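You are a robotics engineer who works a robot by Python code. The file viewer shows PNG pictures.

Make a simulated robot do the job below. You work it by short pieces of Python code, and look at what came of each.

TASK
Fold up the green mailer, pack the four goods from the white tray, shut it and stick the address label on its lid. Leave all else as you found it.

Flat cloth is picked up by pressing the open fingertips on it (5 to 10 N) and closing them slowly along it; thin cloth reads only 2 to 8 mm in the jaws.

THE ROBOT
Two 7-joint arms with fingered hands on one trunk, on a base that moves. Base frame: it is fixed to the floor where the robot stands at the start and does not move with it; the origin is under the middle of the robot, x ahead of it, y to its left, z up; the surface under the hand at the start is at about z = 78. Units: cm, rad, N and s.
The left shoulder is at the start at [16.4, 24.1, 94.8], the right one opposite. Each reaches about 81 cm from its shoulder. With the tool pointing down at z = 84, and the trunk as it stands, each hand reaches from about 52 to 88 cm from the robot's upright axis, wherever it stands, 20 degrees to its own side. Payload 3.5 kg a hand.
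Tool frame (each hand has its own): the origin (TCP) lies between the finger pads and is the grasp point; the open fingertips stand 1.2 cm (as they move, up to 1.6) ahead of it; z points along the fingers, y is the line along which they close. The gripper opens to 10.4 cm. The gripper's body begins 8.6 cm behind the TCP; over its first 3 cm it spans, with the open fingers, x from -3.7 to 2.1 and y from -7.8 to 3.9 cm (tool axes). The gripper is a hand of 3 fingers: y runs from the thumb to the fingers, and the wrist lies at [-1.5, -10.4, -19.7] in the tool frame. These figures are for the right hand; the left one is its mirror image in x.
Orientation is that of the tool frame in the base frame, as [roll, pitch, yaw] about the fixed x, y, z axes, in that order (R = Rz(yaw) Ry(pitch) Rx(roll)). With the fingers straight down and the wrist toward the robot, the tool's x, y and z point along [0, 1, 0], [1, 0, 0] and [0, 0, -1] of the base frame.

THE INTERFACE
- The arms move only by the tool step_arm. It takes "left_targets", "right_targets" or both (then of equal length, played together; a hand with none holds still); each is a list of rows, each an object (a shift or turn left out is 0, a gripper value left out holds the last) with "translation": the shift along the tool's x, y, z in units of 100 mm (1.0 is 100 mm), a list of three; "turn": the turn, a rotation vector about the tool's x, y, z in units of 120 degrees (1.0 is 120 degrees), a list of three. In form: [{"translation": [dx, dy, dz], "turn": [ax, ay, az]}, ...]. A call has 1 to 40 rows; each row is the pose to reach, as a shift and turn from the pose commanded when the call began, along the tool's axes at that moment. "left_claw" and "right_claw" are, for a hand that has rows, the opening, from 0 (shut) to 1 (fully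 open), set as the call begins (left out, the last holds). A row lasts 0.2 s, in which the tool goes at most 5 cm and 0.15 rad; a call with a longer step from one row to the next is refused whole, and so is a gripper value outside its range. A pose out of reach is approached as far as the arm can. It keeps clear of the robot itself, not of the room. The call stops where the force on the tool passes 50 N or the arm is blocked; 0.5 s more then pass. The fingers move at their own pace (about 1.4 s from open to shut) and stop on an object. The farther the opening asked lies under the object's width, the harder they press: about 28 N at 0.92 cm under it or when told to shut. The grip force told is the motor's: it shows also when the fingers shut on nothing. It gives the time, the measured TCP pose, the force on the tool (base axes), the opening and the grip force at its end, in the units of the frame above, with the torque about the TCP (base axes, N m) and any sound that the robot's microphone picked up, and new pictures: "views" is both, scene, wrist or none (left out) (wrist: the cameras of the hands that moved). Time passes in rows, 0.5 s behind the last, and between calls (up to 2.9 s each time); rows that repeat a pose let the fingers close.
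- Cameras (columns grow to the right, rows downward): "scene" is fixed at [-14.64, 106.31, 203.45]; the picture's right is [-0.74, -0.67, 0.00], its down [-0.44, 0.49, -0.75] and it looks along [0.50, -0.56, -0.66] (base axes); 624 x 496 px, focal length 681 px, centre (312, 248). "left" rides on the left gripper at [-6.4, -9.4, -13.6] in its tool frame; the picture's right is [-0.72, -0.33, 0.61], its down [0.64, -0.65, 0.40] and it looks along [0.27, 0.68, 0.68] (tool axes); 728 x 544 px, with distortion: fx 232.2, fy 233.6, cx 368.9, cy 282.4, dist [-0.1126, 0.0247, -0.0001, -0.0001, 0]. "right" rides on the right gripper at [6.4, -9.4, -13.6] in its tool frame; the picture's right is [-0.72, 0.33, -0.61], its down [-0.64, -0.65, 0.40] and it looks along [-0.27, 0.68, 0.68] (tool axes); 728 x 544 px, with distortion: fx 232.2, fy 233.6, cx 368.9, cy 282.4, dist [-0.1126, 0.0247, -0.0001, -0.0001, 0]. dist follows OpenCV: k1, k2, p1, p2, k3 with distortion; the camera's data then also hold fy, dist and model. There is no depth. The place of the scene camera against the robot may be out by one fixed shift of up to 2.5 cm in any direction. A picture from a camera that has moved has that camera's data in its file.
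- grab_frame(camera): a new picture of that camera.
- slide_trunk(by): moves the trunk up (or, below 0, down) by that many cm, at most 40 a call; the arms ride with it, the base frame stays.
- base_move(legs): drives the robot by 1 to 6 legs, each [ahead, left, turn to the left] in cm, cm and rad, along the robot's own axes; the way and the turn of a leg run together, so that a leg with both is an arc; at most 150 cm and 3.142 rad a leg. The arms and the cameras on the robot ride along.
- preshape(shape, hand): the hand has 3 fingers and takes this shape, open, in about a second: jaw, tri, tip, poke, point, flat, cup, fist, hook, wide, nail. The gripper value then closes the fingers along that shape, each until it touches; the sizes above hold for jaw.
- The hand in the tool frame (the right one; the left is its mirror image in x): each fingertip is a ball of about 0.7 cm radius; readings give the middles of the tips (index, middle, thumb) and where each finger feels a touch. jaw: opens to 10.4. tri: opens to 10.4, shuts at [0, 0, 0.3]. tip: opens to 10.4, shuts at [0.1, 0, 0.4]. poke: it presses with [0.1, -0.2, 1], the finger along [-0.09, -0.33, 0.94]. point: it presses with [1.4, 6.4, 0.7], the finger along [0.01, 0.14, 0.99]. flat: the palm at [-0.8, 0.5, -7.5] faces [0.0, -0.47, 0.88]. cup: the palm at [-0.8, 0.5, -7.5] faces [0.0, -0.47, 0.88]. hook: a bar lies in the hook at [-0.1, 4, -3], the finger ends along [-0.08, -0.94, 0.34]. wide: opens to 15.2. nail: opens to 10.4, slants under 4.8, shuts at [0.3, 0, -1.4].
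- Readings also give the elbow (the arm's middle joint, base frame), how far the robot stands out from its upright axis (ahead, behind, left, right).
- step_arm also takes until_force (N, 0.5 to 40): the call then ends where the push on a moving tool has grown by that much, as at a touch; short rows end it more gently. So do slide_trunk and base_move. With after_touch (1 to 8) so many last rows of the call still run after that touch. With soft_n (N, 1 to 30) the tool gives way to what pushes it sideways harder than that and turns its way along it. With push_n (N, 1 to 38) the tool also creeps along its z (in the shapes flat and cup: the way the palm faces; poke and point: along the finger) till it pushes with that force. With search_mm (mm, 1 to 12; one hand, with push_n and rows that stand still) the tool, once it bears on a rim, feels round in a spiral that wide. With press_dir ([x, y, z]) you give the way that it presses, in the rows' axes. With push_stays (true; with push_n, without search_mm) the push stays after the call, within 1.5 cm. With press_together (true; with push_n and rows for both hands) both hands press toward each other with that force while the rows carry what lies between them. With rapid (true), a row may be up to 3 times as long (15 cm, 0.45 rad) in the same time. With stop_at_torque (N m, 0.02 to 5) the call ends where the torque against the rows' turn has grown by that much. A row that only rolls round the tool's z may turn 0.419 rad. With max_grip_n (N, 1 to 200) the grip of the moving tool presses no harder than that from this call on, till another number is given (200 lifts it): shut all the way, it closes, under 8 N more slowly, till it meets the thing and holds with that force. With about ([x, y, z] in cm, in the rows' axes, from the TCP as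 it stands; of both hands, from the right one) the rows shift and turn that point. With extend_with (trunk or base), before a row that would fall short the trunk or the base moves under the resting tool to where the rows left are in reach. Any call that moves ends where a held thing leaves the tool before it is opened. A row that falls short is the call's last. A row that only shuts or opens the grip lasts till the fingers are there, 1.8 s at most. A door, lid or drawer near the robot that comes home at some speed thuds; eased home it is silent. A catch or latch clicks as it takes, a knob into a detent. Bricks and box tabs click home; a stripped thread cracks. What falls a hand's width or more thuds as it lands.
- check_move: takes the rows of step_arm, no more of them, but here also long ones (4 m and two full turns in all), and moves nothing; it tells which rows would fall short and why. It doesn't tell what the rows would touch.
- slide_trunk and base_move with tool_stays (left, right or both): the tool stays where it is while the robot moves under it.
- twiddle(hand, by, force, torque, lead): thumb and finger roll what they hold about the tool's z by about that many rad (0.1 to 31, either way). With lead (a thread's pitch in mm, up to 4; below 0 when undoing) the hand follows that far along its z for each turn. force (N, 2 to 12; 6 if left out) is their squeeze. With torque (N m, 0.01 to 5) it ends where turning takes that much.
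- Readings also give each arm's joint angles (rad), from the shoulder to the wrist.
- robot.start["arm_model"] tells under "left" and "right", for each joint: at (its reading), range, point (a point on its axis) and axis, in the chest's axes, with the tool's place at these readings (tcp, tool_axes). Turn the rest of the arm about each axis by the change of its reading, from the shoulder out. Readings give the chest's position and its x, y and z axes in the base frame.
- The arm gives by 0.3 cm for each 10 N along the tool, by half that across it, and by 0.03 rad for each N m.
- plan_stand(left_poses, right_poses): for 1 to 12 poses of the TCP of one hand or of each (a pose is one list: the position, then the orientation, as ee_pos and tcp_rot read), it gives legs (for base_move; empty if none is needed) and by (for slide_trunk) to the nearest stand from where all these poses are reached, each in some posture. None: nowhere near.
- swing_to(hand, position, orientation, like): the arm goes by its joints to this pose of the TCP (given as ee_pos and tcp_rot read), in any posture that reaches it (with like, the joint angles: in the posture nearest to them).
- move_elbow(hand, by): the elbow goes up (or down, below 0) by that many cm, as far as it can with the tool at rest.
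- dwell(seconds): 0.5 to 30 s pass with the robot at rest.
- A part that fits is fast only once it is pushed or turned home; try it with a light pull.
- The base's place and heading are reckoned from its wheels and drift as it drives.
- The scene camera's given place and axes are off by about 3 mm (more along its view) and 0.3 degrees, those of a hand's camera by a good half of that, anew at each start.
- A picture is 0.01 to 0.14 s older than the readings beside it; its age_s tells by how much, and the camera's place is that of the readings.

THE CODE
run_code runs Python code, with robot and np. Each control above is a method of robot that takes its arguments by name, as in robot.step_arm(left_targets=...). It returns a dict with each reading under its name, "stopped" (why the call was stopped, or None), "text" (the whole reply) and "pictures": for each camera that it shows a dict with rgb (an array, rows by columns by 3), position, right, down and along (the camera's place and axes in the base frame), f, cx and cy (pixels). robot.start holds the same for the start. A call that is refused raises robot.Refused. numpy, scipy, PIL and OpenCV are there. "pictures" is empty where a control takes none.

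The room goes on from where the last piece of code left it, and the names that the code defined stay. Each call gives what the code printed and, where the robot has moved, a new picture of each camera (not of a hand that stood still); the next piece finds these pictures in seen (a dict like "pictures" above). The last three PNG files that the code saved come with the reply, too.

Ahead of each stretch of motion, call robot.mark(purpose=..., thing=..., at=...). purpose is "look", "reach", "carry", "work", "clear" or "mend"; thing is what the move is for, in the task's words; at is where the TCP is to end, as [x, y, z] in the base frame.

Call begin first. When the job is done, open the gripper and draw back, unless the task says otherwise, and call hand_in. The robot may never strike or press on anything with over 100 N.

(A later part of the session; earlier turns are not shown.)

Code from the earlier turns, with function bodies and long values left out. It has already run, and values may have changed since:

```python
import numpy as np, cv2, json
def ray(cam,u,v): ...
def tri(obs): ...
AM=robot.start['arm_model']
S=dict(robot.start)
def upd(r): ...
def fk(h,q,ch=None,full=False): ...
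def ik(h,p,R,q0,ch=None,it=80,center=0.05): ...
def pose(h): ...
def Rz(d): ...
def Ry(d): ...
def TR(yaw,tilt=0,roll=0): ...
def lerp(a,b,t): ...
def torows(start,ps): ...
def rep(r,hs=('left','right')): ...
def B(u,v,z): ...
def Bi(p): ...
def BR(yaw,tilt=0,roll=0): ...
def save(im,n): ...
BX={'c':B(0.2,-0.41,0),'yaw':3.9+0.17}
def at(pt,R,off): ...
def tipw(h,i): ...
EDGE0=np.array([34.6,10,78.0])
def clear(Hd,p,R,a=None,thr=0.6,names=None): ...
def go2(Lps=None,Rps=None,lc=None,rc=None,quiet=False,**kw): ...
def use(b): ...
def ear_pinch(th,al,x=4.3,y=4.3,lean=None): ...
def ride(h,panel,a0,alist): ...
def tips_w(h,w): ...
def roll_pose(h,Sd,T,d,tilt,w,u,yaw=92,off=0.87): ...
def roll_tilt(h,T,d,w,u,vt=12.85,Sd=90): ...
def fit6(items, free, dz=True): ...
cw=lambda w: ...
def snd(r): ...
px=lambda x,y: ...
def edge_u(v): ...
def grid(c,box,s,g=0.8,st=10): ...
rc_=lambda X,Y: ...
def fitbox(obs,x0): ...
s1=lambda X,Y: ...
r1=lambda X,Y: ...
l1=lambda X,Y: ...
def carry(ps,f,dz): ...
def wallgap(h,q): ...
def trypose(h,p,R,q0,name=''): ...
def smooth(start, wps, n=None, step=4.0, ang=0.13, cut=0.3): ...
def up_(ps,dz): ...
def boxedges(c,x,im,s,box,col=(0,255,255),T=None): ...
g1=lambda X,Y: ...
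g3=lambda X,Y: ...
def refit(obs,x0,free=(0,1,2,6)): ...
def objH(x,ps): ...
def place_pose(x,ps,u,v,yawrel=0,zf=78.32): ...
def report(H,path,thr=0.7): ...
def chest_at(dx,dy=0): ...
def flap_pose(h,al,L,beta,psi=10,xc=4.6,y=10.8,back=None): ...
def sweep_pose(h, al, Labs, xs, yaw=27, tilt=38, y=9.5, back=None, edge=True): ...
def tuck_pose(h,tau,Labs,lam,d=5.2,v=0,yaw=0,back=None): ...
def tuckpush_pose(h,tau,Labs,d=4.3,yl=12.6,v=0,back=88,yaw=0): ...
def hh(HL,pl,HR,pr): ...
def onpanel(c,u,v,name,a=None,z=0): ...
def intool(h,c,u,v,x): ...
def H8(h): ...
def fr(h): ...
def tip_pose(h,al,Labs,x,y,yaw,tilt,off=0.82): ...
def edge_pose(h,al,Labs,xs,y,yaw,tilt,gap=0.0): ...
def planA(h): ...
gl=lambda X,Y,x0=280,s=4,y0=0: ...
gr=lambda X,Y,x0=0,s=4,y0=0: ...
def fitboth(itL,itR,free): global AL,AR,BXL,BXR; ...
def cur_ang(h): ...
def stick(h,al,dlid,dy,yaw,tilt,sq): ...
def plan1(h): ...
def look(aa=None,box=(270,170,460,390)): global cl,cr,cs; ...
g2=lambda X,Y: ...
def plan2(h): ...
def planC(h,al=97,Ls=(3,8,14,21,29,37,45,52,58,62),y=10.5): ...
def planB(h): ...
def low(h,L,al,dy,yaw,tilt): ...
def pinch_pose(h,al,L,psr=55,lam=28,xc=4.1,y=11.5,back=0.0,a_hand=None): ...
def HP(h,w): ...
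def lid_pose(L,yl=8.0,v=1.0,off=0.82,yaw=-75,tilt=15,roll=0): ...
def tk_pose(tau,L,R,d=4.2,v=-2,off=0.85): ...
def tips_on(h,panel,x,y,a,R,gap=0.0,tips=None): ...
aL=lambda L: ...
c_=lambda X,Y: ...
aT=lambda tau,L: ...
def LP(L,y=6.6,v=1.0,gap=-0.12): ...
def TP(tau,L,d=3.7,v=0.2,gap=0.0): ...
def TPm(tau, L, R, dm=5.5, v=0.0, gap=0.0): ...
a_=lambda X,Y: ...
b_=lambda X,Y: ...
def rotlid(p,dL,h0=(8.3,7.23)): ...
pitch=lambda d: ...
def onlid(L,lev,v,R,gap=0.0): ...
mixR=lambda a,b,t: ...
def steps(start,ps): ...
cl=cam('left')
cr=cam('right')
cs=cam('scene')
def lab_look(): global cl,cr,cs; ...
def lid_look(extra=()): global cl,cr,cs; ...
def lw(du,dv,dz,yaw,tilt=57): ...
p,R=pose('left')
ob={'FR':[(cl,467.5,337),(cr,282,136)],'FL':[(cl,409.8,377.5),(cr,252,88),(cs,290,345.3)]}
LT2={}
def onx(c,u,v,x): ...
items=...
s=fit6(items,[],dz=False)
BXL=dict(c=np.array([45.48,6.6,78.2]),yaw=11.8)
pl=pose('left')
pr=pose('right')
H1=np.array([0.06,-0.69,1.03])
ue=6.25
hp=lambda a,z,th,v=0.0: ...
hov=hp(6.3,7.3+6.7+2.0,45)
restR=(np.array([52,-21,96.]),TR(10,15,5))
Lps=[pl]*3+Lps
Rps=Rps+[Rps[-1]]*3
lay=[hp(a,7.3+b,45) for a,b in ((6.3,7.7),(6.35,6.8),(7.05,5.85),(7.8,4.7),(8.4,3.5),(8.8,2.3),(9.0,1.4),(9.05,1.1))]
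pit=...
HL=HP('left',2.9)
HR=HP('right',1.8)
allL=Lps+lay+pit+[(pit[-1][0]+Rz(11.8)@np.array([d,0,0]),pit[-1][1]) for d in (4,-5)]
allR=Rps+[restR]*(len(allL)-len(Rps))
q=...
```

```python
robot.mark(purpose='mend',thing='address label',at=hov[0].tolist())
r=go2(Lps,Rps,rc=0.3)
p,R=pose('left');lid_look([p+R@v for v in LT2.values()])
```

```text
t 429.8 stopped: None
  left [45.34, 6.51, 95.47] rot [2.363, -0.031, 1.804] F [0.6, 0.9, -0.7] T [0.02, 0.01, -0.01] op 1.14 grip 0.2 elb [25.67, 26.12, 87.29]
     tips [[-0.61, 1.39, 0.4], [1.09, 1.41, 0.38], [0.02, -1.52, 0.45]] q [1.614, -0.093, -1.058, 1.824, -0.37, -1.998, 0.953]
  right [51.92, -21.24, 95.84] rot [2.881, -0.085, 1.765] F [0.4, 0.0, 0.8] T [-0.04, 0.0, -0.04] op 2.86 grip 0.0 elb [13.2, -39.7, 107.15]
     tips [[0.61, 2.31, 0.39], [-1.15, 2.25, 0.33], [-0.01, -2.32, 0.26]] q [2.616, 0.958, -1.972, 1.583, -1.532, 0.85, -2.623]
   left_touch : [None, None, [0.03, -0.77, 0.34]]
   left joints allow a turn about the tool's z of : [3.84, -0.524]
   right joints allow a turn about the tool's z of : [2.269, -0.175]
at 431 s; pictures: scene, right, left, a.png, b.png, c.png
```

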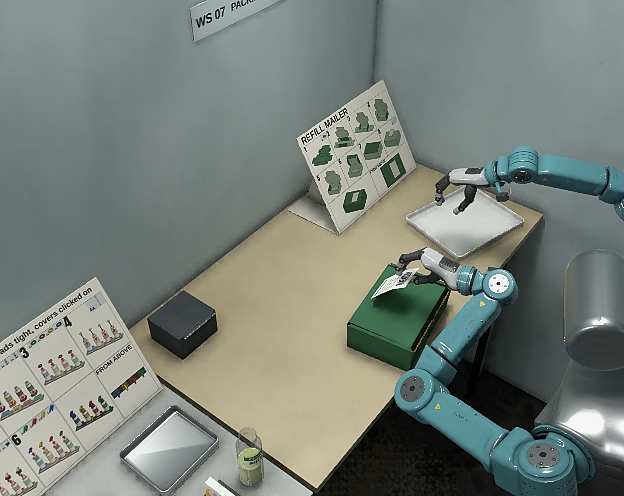

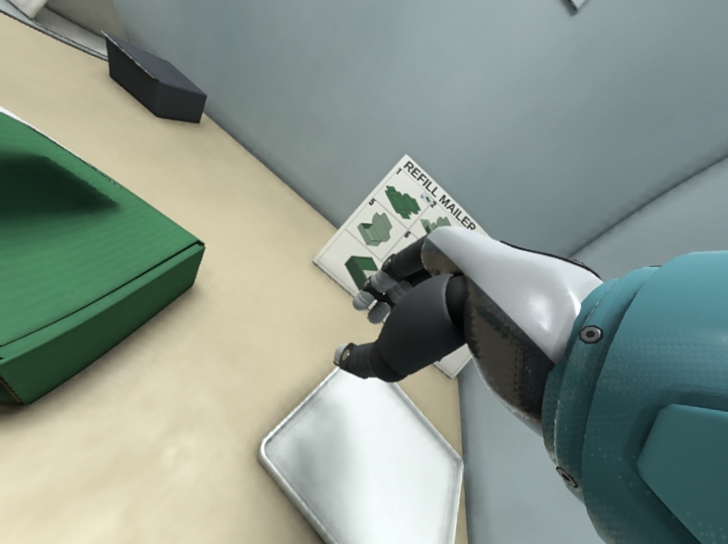

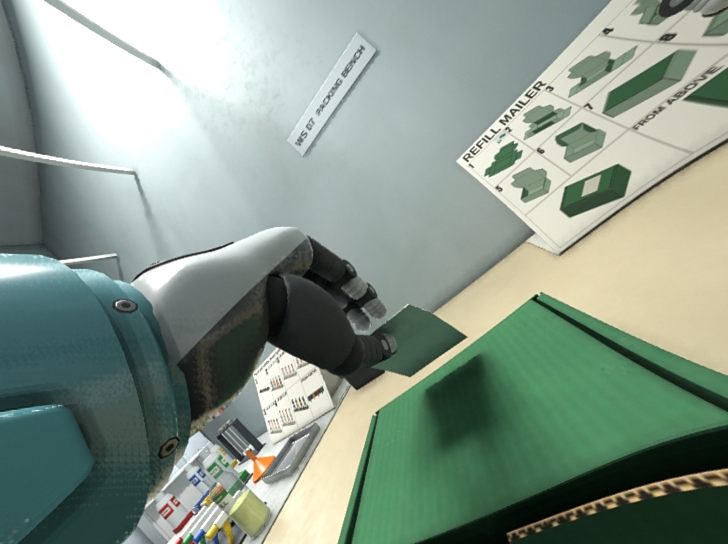

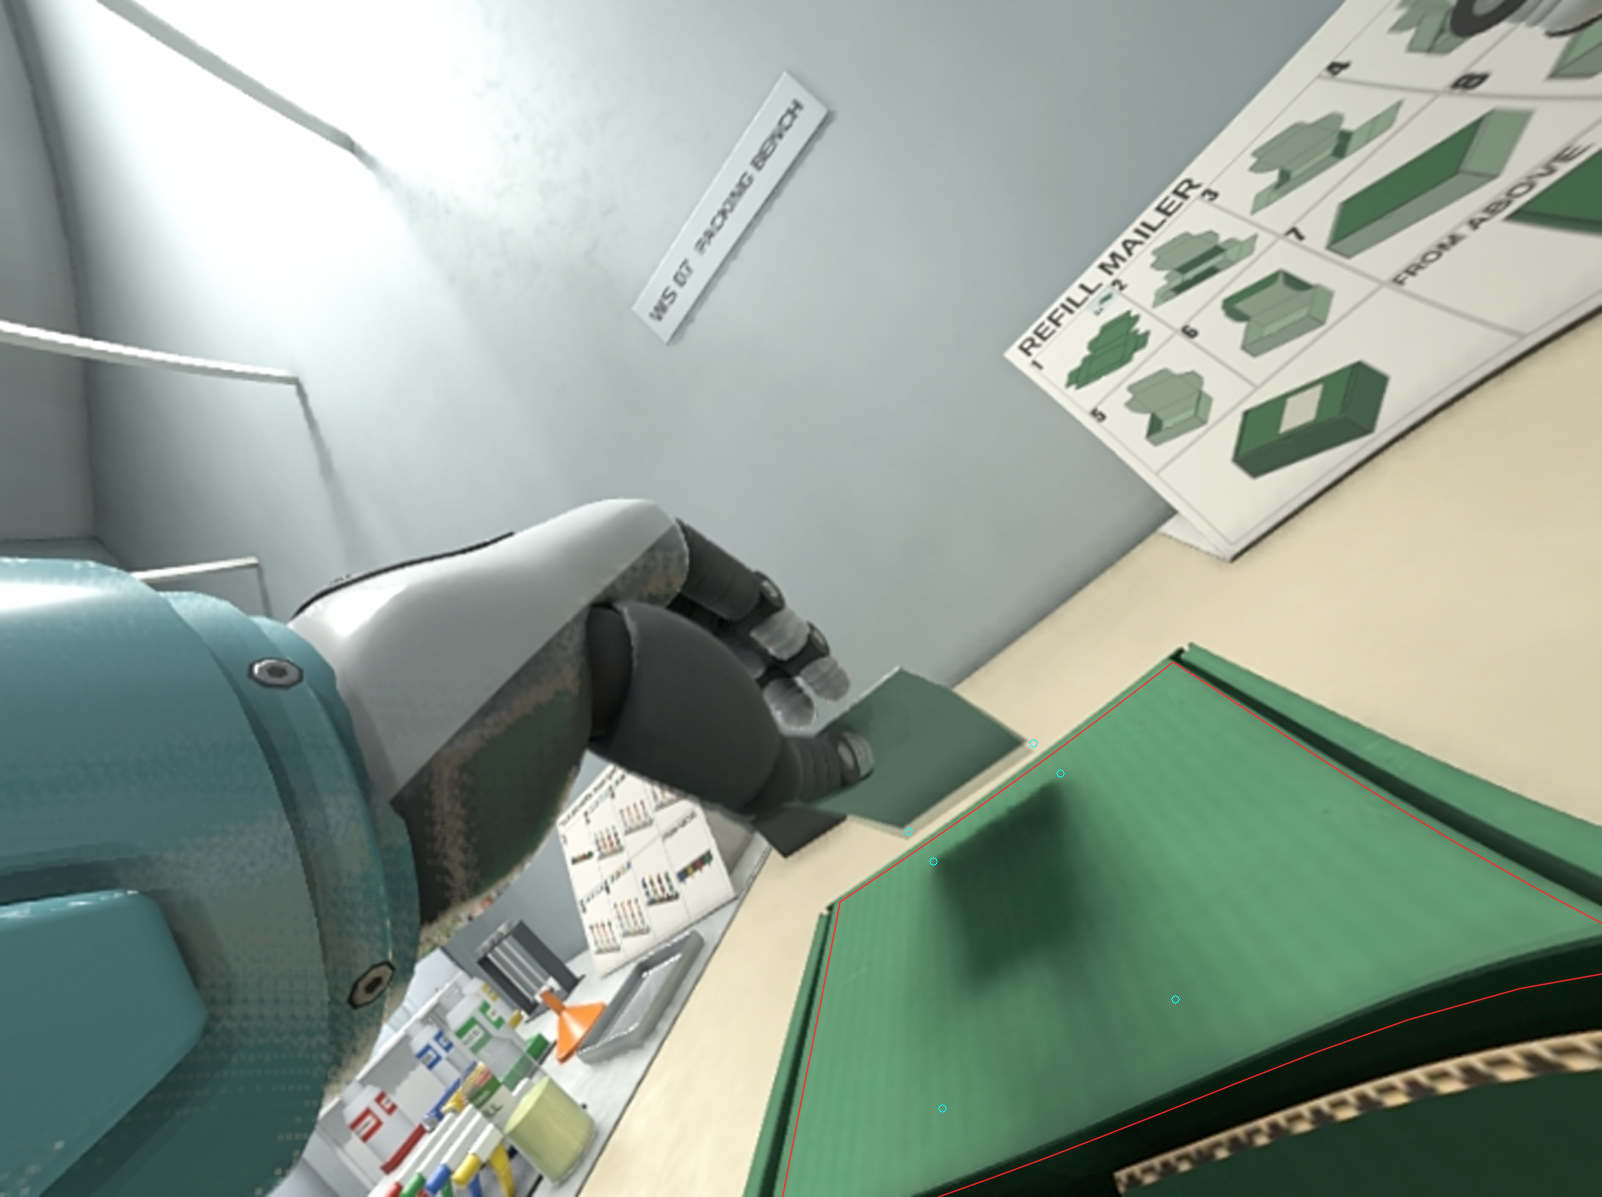

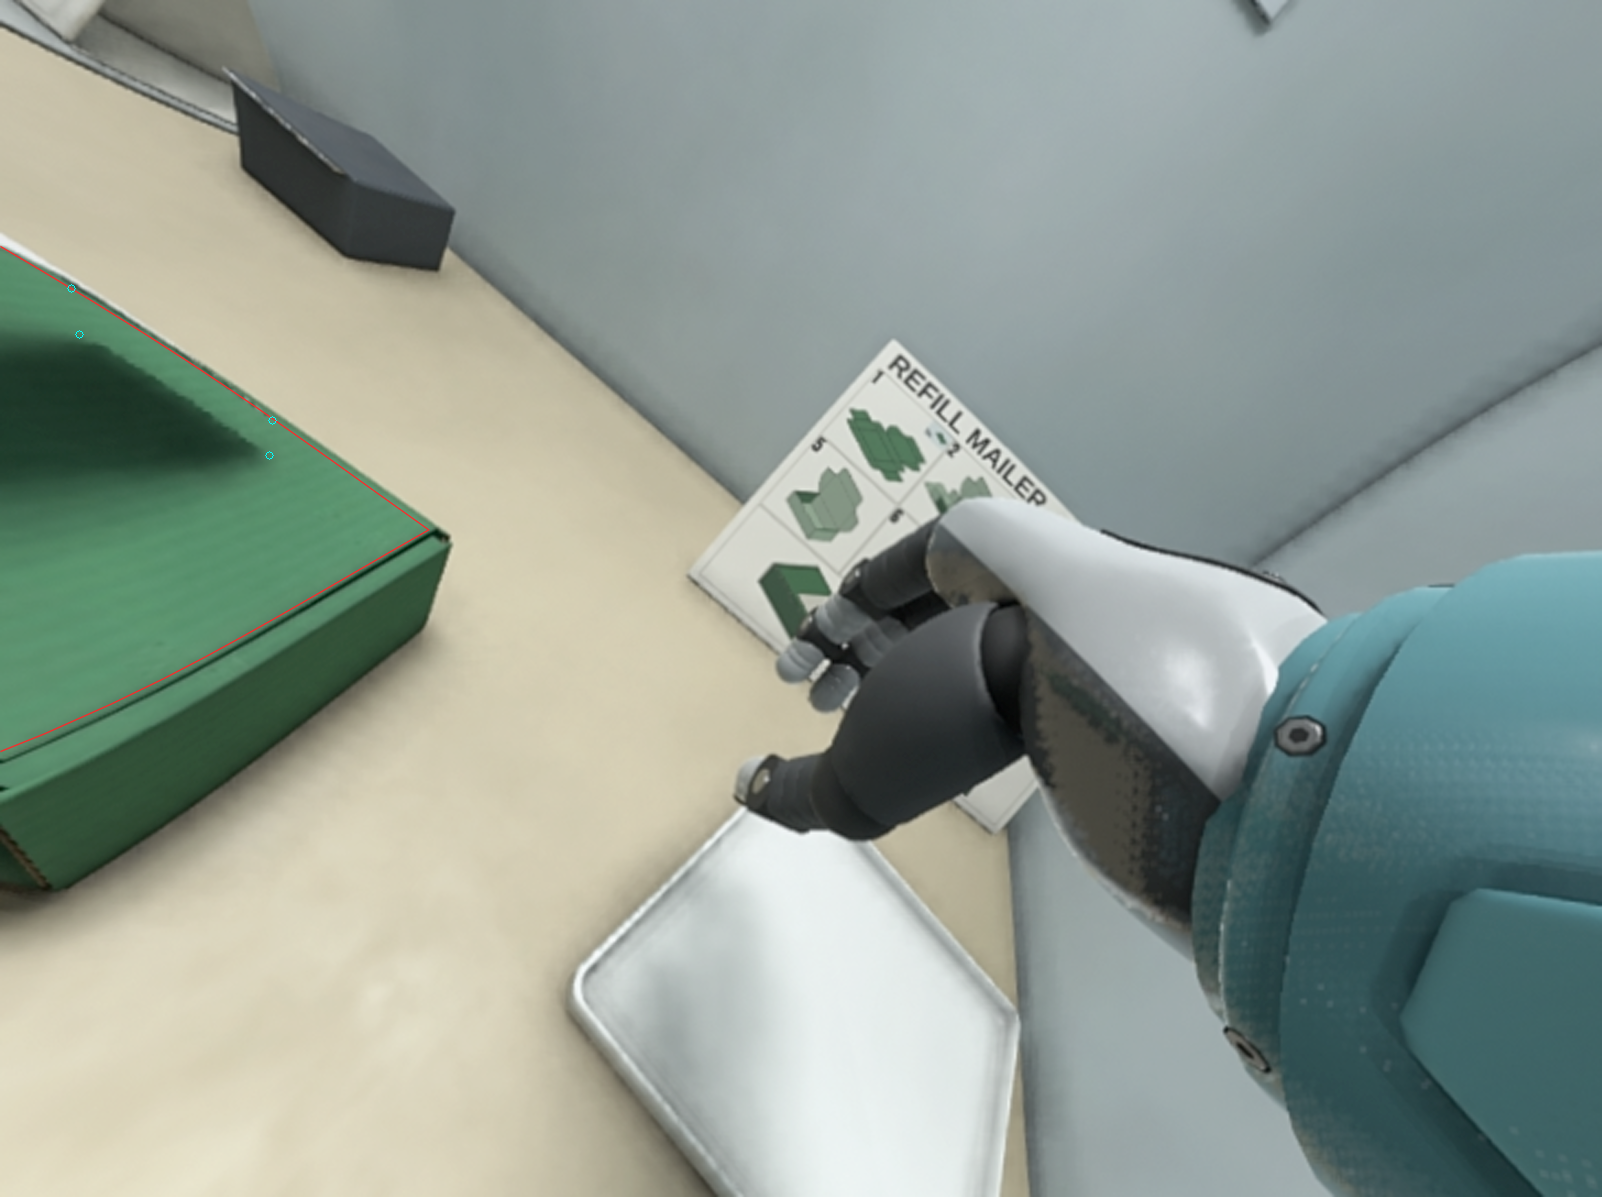

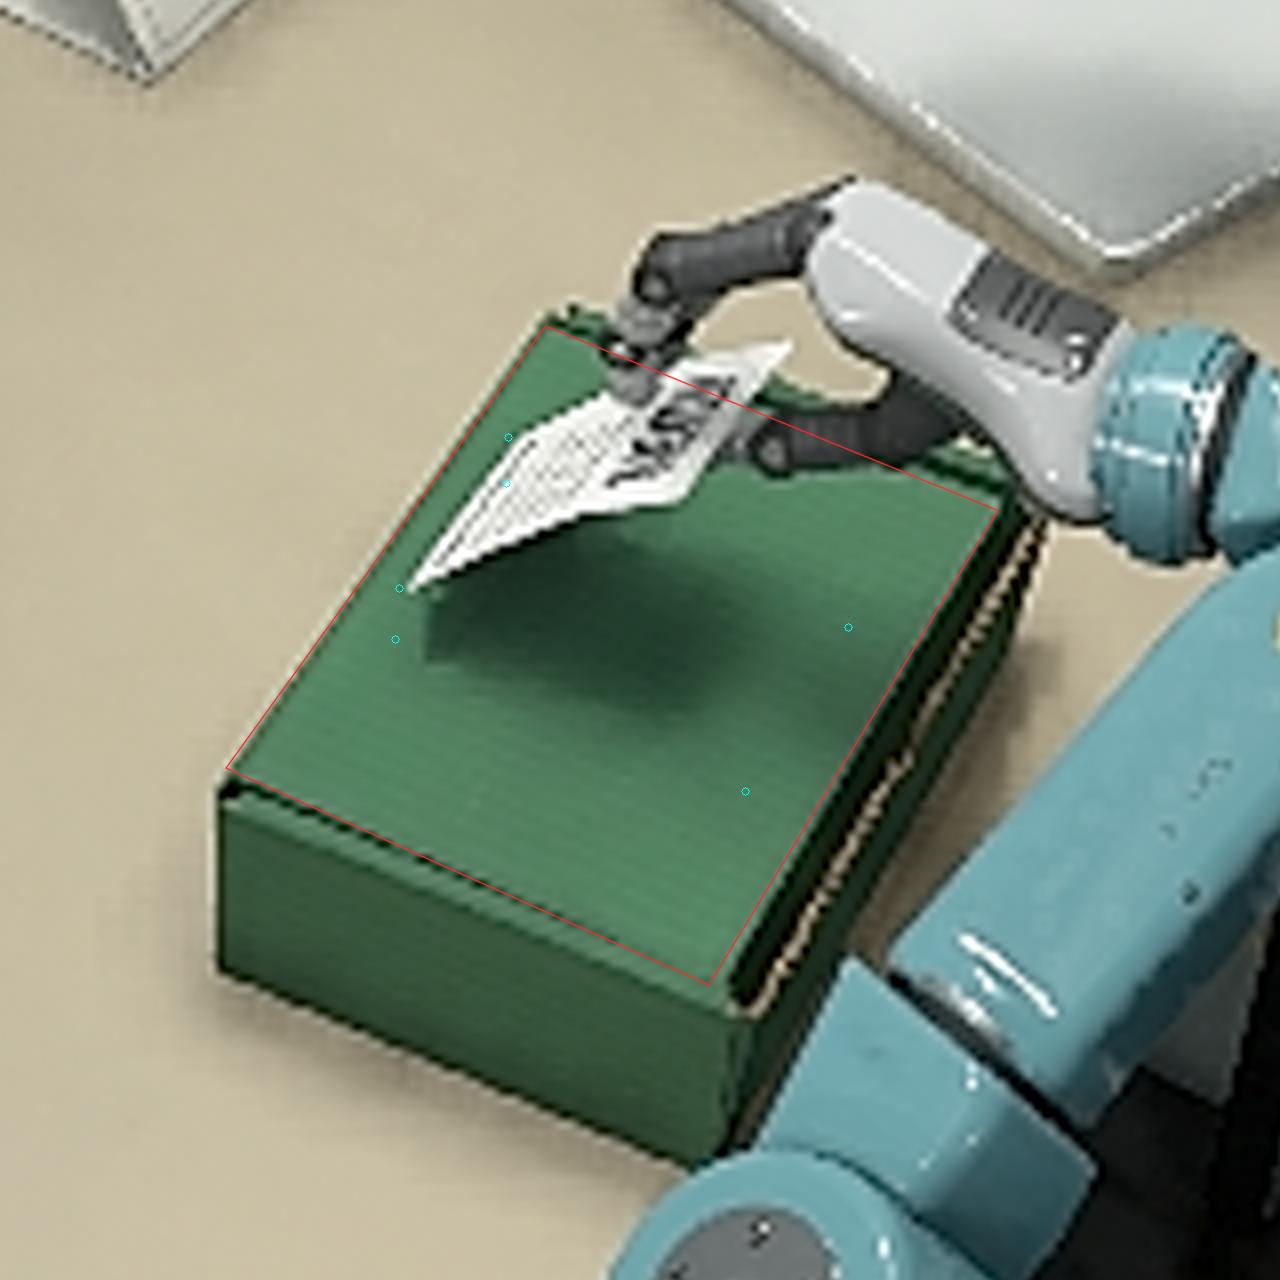

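```python
def swivel(h,ps,q,n=60,dq=0.04):
    out=[]
    for i in range(n):
        pp,RR,pts,axs=fk(h,q,None,True);J=np.vstack([np.cross(axs,pp-pts).T/30,axs.T]);ns=np.linalg.svd(J)[2][-1]
        if fk(h,q+ns*1e-3,None,True)[2][3][2]<pts[3][2]: ns=-ns
        q=ik(h,*ps,q+ns*dq,center=0,it=12)[0];out.append((q.copy(),fk(h,q,None,True)[2][3]))
    return out
pl=pose('left');o=swivel('left',pl,np.array(S['left_joint angles']))
for q,e in o[::6]:
    s=''
    qq=q
    for a in lay[::2]+pit: qq,ep,er,m=ik('left',*a,qq,center=0,it=30)
    print(e.round(0),q.round(2),'-> end',qq.round(2),round(ep,1),fk('left',qq,None,True)[2][3].round(0))
```

```text
[26. 27. 88.] [ 1.63 -0.08 -1.07  1.82 -0.35 -2.    0.98] -> end [ 1.48 -0.4  -0.39  1.44 -0.35 -2.01  0.55] 4.8 [23. 19. 86.]
[26. 28. 89.] [ 1.69 -0.05 -1.13  1.82 -0.26 -2.01  1.05] -> end [ 1.48 -0.4  -0.39  1.44 -0.35 -2.01  0.55] 4.8 [23. 19. 86.]
[27. 28. 90.] [ 1.72 -0.04 -1.15  1.82 -0.23 -2.01  1.09] -> end [ 1.48 -0.4  -0.39  1.44 -0.35 -2.01  0.55] 4.8 [23. 19. 86.]
[27. 28. 90.] [ 1.73 -0.03 -1.17  1.82 -0.2  -2.01  1.11] -> end [ 1.48 -0.4  -0.39  1.44 -0.35 -2.01  0.55] 4.8 [23. 19. 86.]
[27. 28. 91.] [ 1.75 -0.03 -1.18  1.82 -0.18 -2.01  1.13] -> end [ 1.48 -0.4  -0.39  1.44 -0.35 -2.01  0.55] 4.8 [23. 19. 86.]
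[27. 29. 92.] [ 1.77 -0.02 -1.2   1.82 -0.15 -2.01  1.16] -> end [ 1.48 -0.4  -0.39  1.44 -0.35 -2.01  0.55] 4.8 [23. 19. 86.]
[27. 29. 93.] [ 1.81 -0.   -1.23  1.82 -0.1  -2.01  1.21] -> end [ 1.48 -0.4  -0.39  1.44 -0.35 -2.01  0.55] 4.8 [23. 19. 86.]
[27. 30. 95.] [ 1.89  0.02 -1.3   1.82  0.01 -2.01  1.3 ] -> end [ 1.48 -0.4  -0.39  1.44 -0.35 -2.01  0.55] 4.8 [23. 19. 86.]
[27. 31. 99.] [ 2.06  0.05 -1.46  1.82  0.23 -2.01  1.51] -> end [ 2.15  0.08 -1.43  1.43  1.16 -1.76  1.47] 0.0 [ 27.  31. 102.]
[ 27.  31. 103.] [ 2.18  0.06 -1.57  1.82  0.39 -1.99  1.65] -> end [ 2.16  0.08 -1.44  1.43  1.17 -1.76  1.47] 0.0 [ 27.  31. 102.]
at 431 s; pictures: none, as the robot has not moved
```

```python
print(robot.check_move(left_targets=torows(pl,lay+pit))['text'][:500])
rg=np.array(AM['left']['range']).copy();AM['left']['range']=[list(x) for x in rg];AM['left']['range'][5]=[-2.3,2.3]
for nm,ps in(('hover',pl),('hover th52',hp(6.3,16,52)),('hover yaw-5',(pl[0],Rz(-5)@pl[1])),('low',lay[-1]),('th20',pit[3]),('end',pit[-1])):
    q=ik('left',*ps,S['left_joint angles'],center=0,it=60)[0];o=swivel('left',ps,q,n=72,dq=0.05)
    print(nm,[(int(e[2]),round(float(q[5]),2),round(float(q[1]),1)) for q,e in o[::8]])
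AM['left']['range']=[list(x) for x in rg]
```

```text
left hand would fall short: row 13, 14, 15, 16 (row 13: joint 2, 6 at its end (1 is at the shoulder); short by 0.0 cm and 0.07 rad; another posture of the arm reaches the last pose; with extend_with the robot looks for a place from which the rows are in reach)
left fingertips at the last pose, as now bent (base frame): [[44.8, 5.8, 86.5], [44.5, 7.4, 86.5], [41.9, 5.8, 86.8]]
hover [(87, -2.0, -0.1), (92, -2.05, -0.0), (97, -2.04, 0.0), (102, -2.0, 0.1), (107, -1.91, 0.0), (111, -1.77, -0.0), (116, -1.6, -0.1), (119, -1.39, -0.2), (119, -1.33, -0.2)]
hover th52 [(87, -1.97, -0.0), (92, -2.04, 0.0), (96, -2.06, 0.0), (101, -2.03, 0.0), (106, -1.96, 0.0), (111, -1.85, -0.0), (115, -1.69, -0.1), (118, -1.49, -0.3), (118, -1.42, -0.3)]
hover yaw-5 [(87, -1.94, -0.0), (91, -1.98, 0.0), (96, -1.97, 0.1), (102, -1.92, 0.1), (107, -1.83, 0.1), (112, -1.69, 0.1), (116, -1.52, -0.0), (119, -1.32, -0.2), (119, -1.29, -0.2)]
low [(83, -2.03, -0.0), (87, -2.1, 0.0), (92, -2.12, 0.0), (97, -2.1, 0.0), (102, -2.03, -0.0), (107, -1.91, -0.1), (111, -1.75, -0.2), (115, -1.55, -0.3), (116, -1.41, -0.4)]
th20 [(84, -2.12, -0.2), (88, -2.12, -0.1), (92, -2.08, 0.0), (97, -1.99, 0.1), (102, -1.86, 0.1), (107, -1.69, 0.1), (112, -1.5, 0.0), (116, -1.28, -0.1), (118, -1.05, -0.2)]
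end [(88, -2.19, -0.3), (90, -2.16, -0.2), (93, -2.08, -0.1), (96, -1.96, 0.0), (101, -1.81, 0.1), (105, -1.63, 0.1), (109, -1.45, 0.1), (113, -1.26, -0.0), (116, -1.08, -0.1)]
at 431 s; pictures: scene
```

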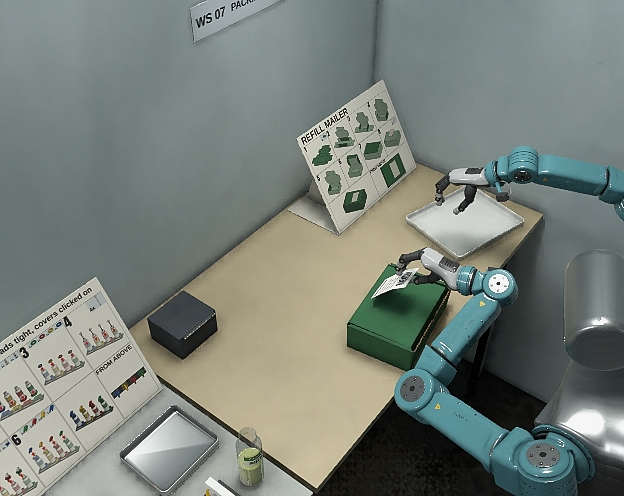

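```python
AM['left']['range'][5]=[-2.3,2.3]
q0=np.array(S['left_joint angles']);o=swivel('left',pl,ik('left',*pl,q0,center=0,it=60)[0],n=72,dq=0.05)
AM['left']['range']=[list(x) for x in rg]
for zt in (108,111,114):
    qh=[q for q,e in o if e[2]>zt][0];p0,_=fk('left',q0);tipT=(LT2['FR']+LT2['FL'])/2
    dev=[]
    for t in (0.25,0.5,0.75):
        pp,RR=fk('left',q0+(qh-q0)*t);dev.append((pp+RR@tipT-(p0+fk('left',q0)[1]@tipT)).round(1))
    qq=qh;mx=0
    for a in lay+pit: qq,ep,er,m=ik('left',*a,qq,center=0,it=30);mx=max(mx,abs(qq[5]))
    print(zt,qh.round(2),dev,'max j6',round(mx,2),'end',qq.round(2))
```

```text
108 [ 2.39  0.04 -1.77  1.82  0.63 -1.88  1.86] [array([-0.6, -4.9,  1.5]), array([-1. , -6.5,  1.1]), array([-0.7, -4.7,  0.1])] max j6 1.99 end [ 2.19  0.08 -1.48  1.43  1.21 -1.73  1.48]
111 [ 2.52  0.01 -1.88  1.82  0.75 -1.79  1.97] [array([-0.9, -6.4,  1.9]), array([-1.7, -8.5,  1.2]), array([-1.2, -6.1, -0.2])] max j6 1.91 end [ 2.3   0.09 -1.62  1.43  1.34 -1.62  1.52]
114 [ 2.64 -0.04 -1.99  1.82  0.87 -1.69  2.07] [array([-1.4, -8.1,  2.3]), array([ -2.5, -10.7,   1.1]), array([-1.8, -7.6, -0.7])] max j6 1.81 end [ 2.4   0.07 -1.76  1.43  1.46 -1.51  1.54]
at 431 s; pictures: none, as the robot has not moved
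```

```python
pl=pose('left')
robot.mark(purpose='mend',thing='address label',at=pl[0].tolist())
r=go2([(pl[0],Rz(-4)@pl[1]),(pl[0],Rz(-7)@pl[1])],None,quiet=True)
r=upd(robot.move_elbow(hand='left',by=24));rep(r,['left'])
pl=pose('left')
lay=[hp(a,7.3+b,45) for a,b in ((6.3,8.5),(6.3,7.7),(6.35,6.8),(7.05,5.85),(7.8,4.7),(8.4,3.5),(8.8,2.3),(9.0,1.4),(9.05,1.1))]
lay[0]=lerp(pl,lay[0],0.7)
print(steps(pl,lay),robot.check_move(left_targets=torows(pl,lay+pit))['text'][:300])
p,R=pose('left');lid_look([p+R@v for v in LT2.values()])
```

```text
t 433.7 stopped: None
  left [45.28, 6.46, 95.31] rot [2.364, -0.032, 1.682] F [-0.4, 0.3, -0.5] T [-0.01, 0.01, 0.04] op 1.57 grip 0.1 elb [23.01, 31.82, 112.36]
     tips [[-0.61, 1.39, 0.4], [1.09, 1.41, 0.38], [0.06, -1.42, 0.19]] q [2.539, 0.084, -1.902, 1.915, 0.7, -1.677, 1.974]
   left_touch : [None, None, [0.02, -0.79, 0.13]]
(np.float64(1.37), 0.086) every row is in reach
left fingertips at the last pose, as now bent (base frame): [[44.9, 5.8, 86.6], [44.5, 7.5, 86.7], [41.9, 5.8, 87.0]]
at 434 s; pictures: scene, left, a.png, b.png, c.png
```

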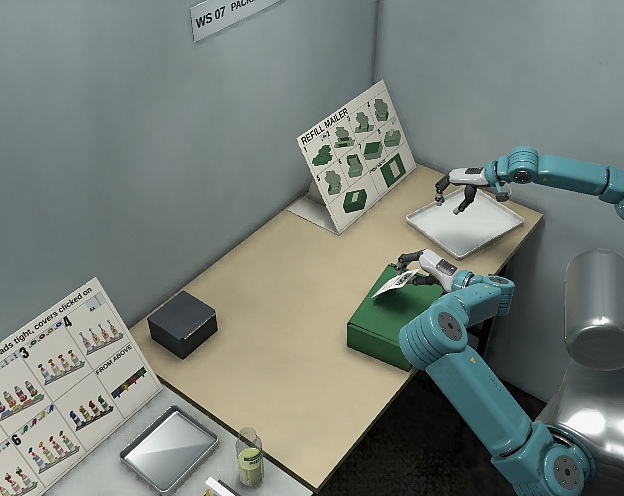

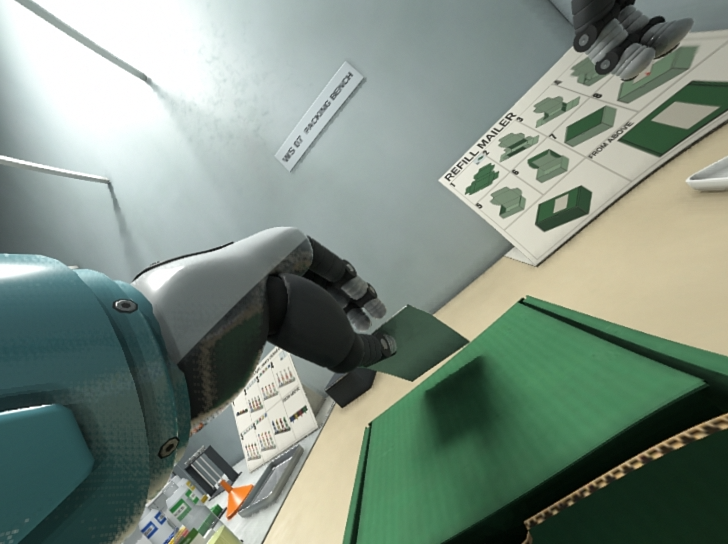

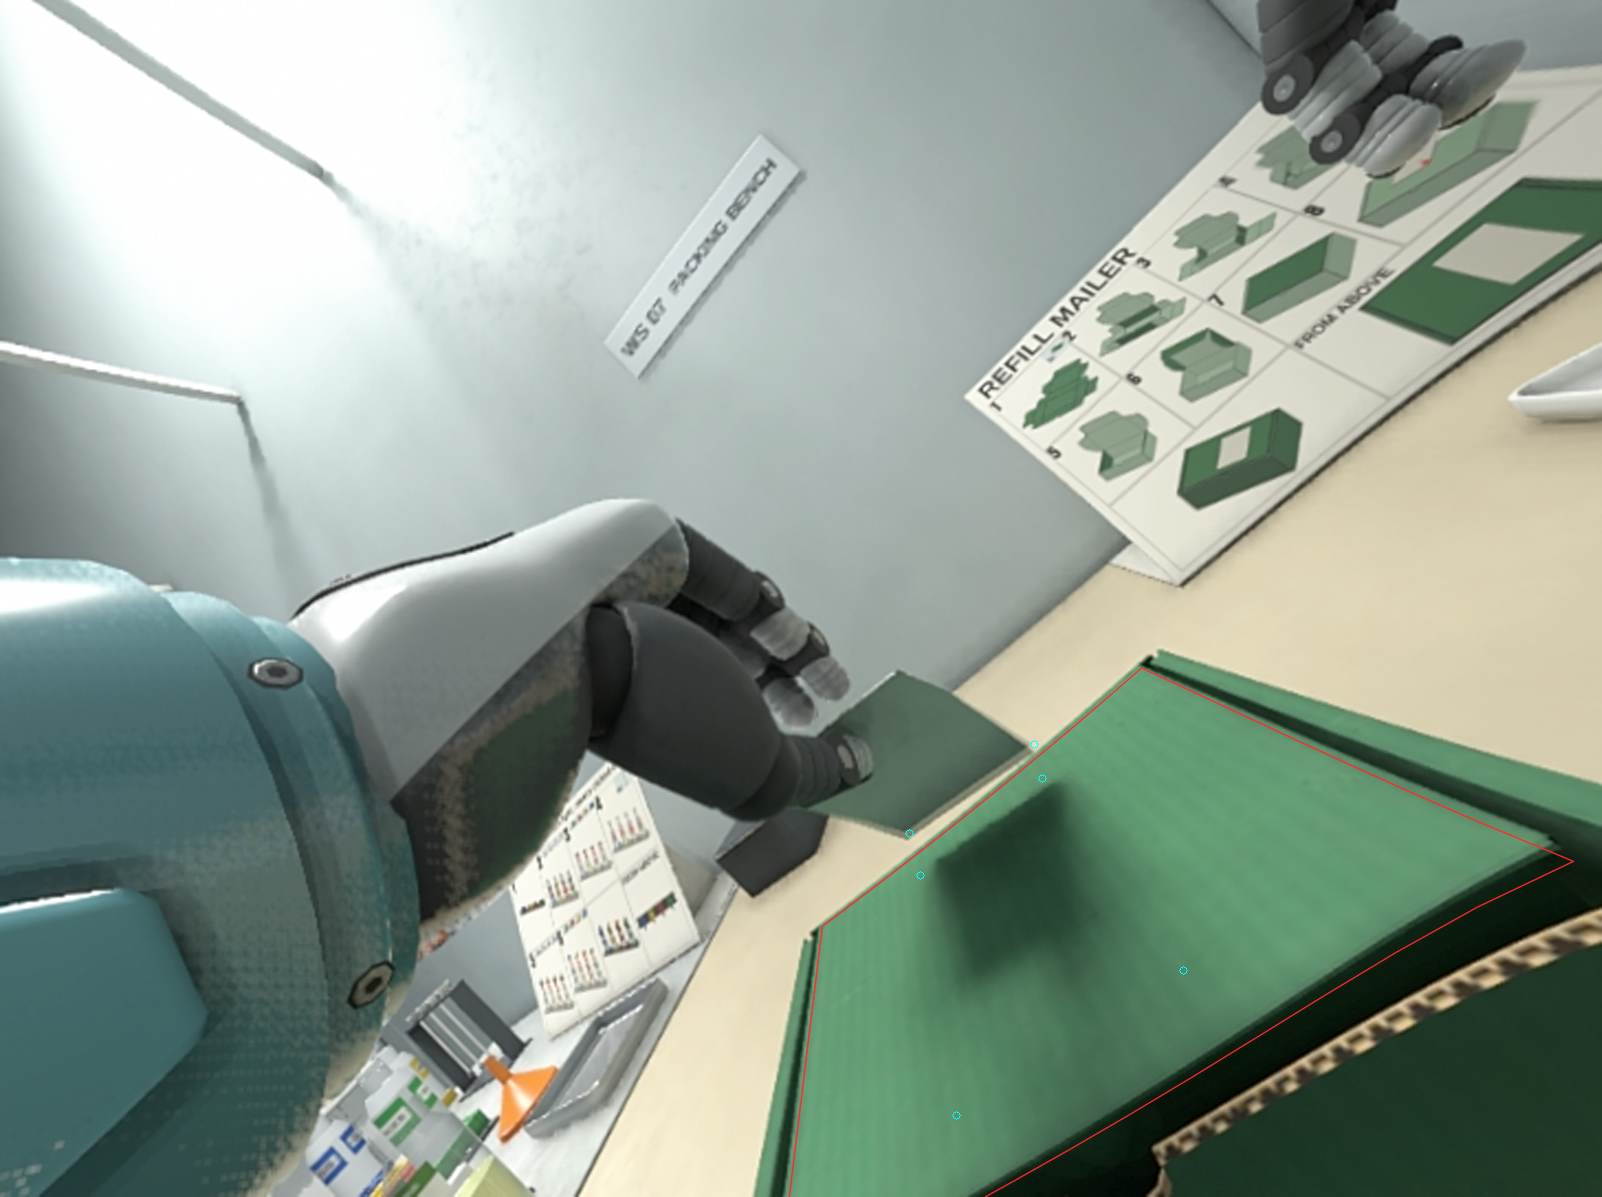

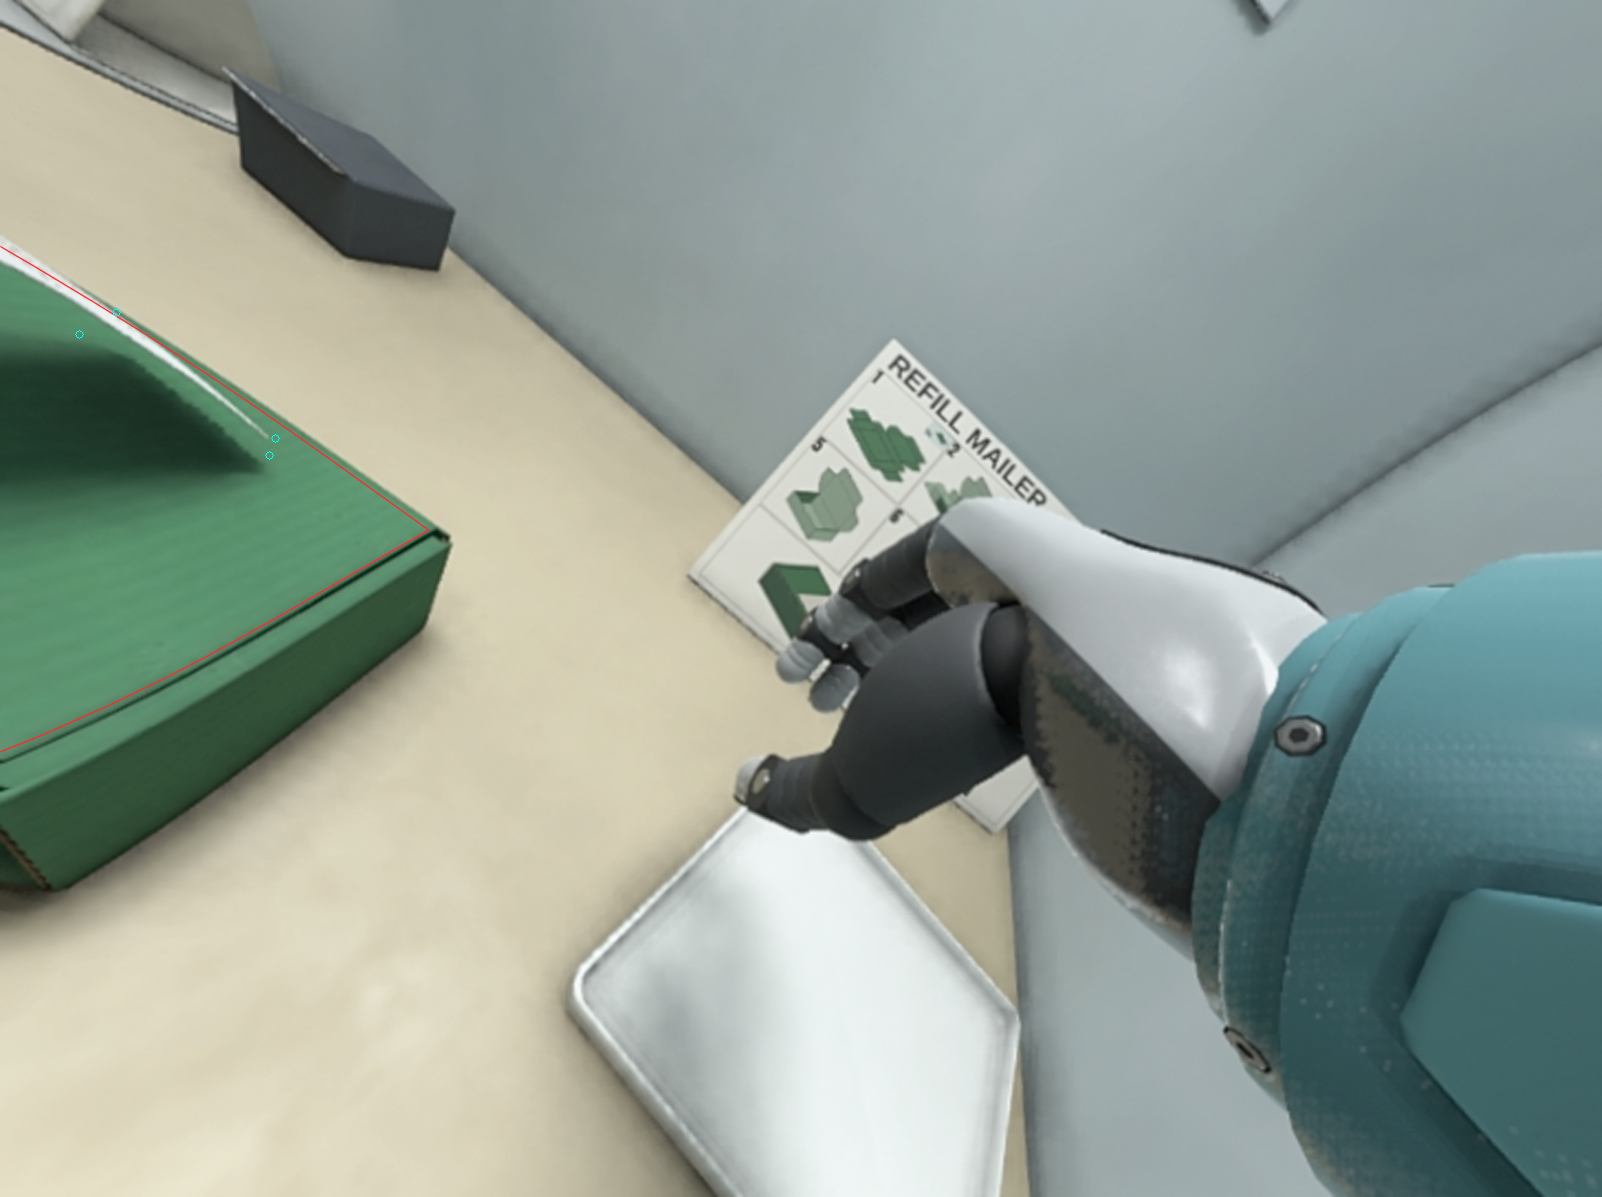

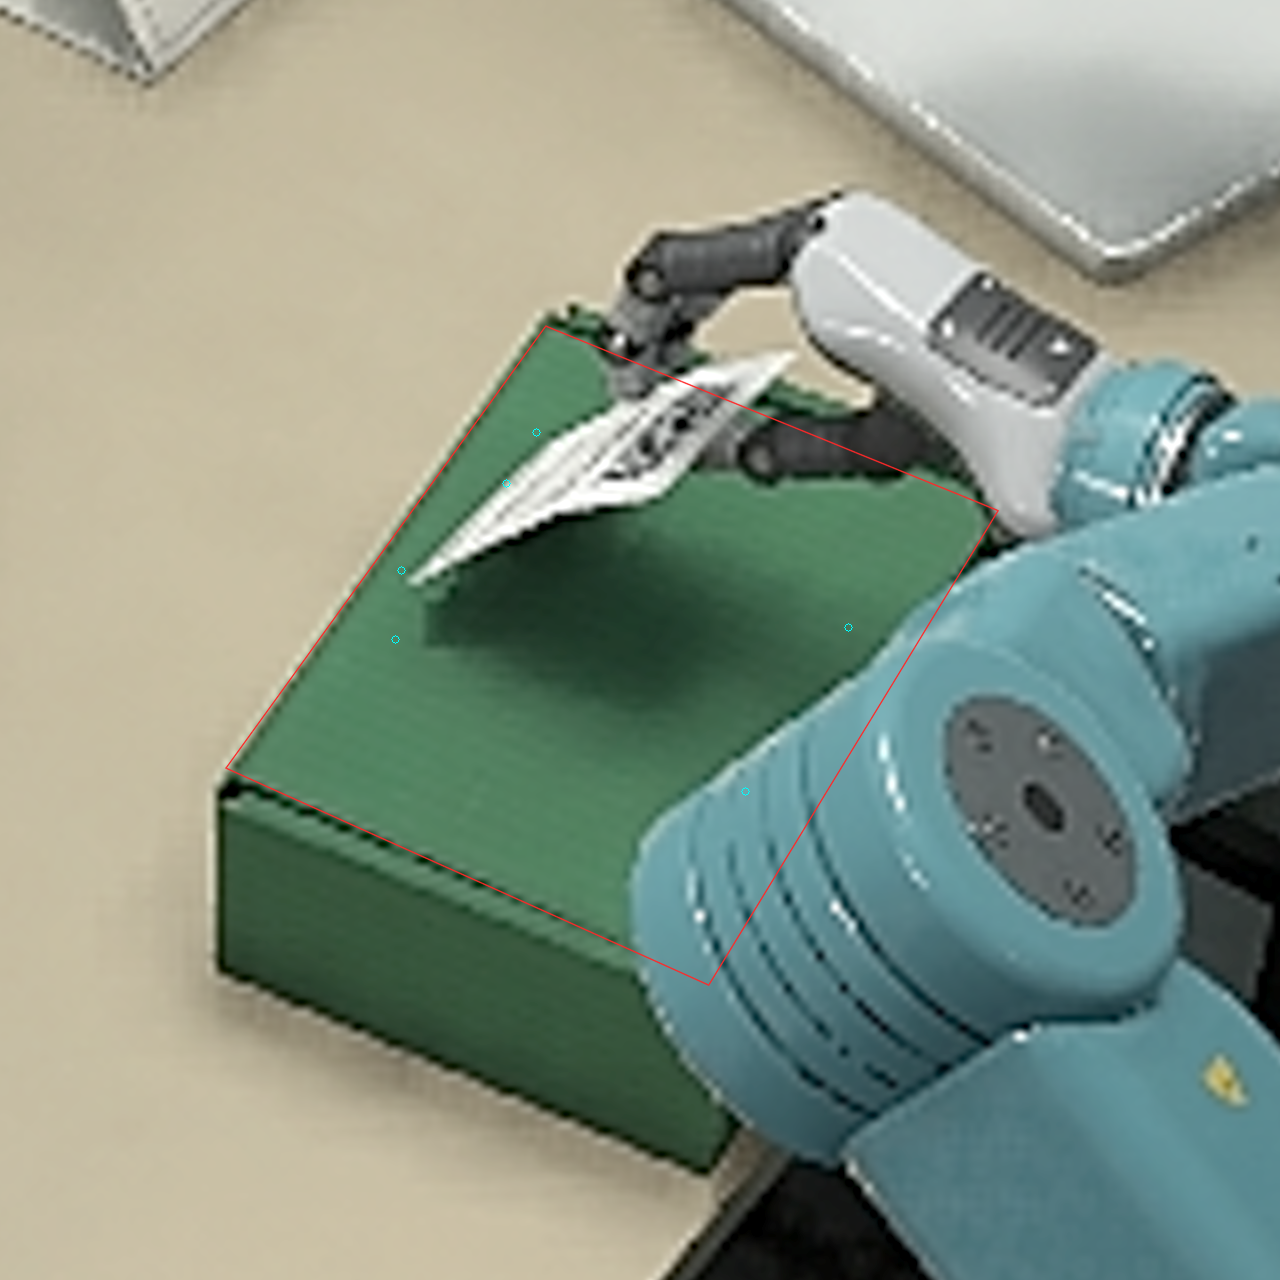

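```python
robot.mark(purpose='mend',thing='address label',at=lay[-1][0].tolist())
r=go2(lay,None)
p,R=pose('left');print('H1',Bi(p+R@H1).round(2),'thumb',Bi(tipw('left',2)).round(2))
lid_look()
```

```text
t 437.0 stopped: None
  left [42.52, 5.99, 88.02] rot [2.357, -0.025, 1.799] F [0.4, 0.1, -0.6] T [-0.03, -0.02, 0.01] op 1.37 grip 0.1 elb [26.31, 27.91, 104.35]
     tips [[-0.61, 1.39, 0.4], [1.09, 1.41, 0.38], [-0.02, -1.49, 0.36]] q [2.283, -0.026, -1.866, 1.92, 0.559, -1.993, 2.04]
   left_touch : [None, None, [-0.03, -0.9, 0.2]]
   left joints allow a turn about the tool's z of : [1.745, -1.047]
H1 [-2.78  0.1   8.61] thumb [-3.82  0.    8.51]
at 437 s; pictures: scene, left, a.png, b.png, c.png
```

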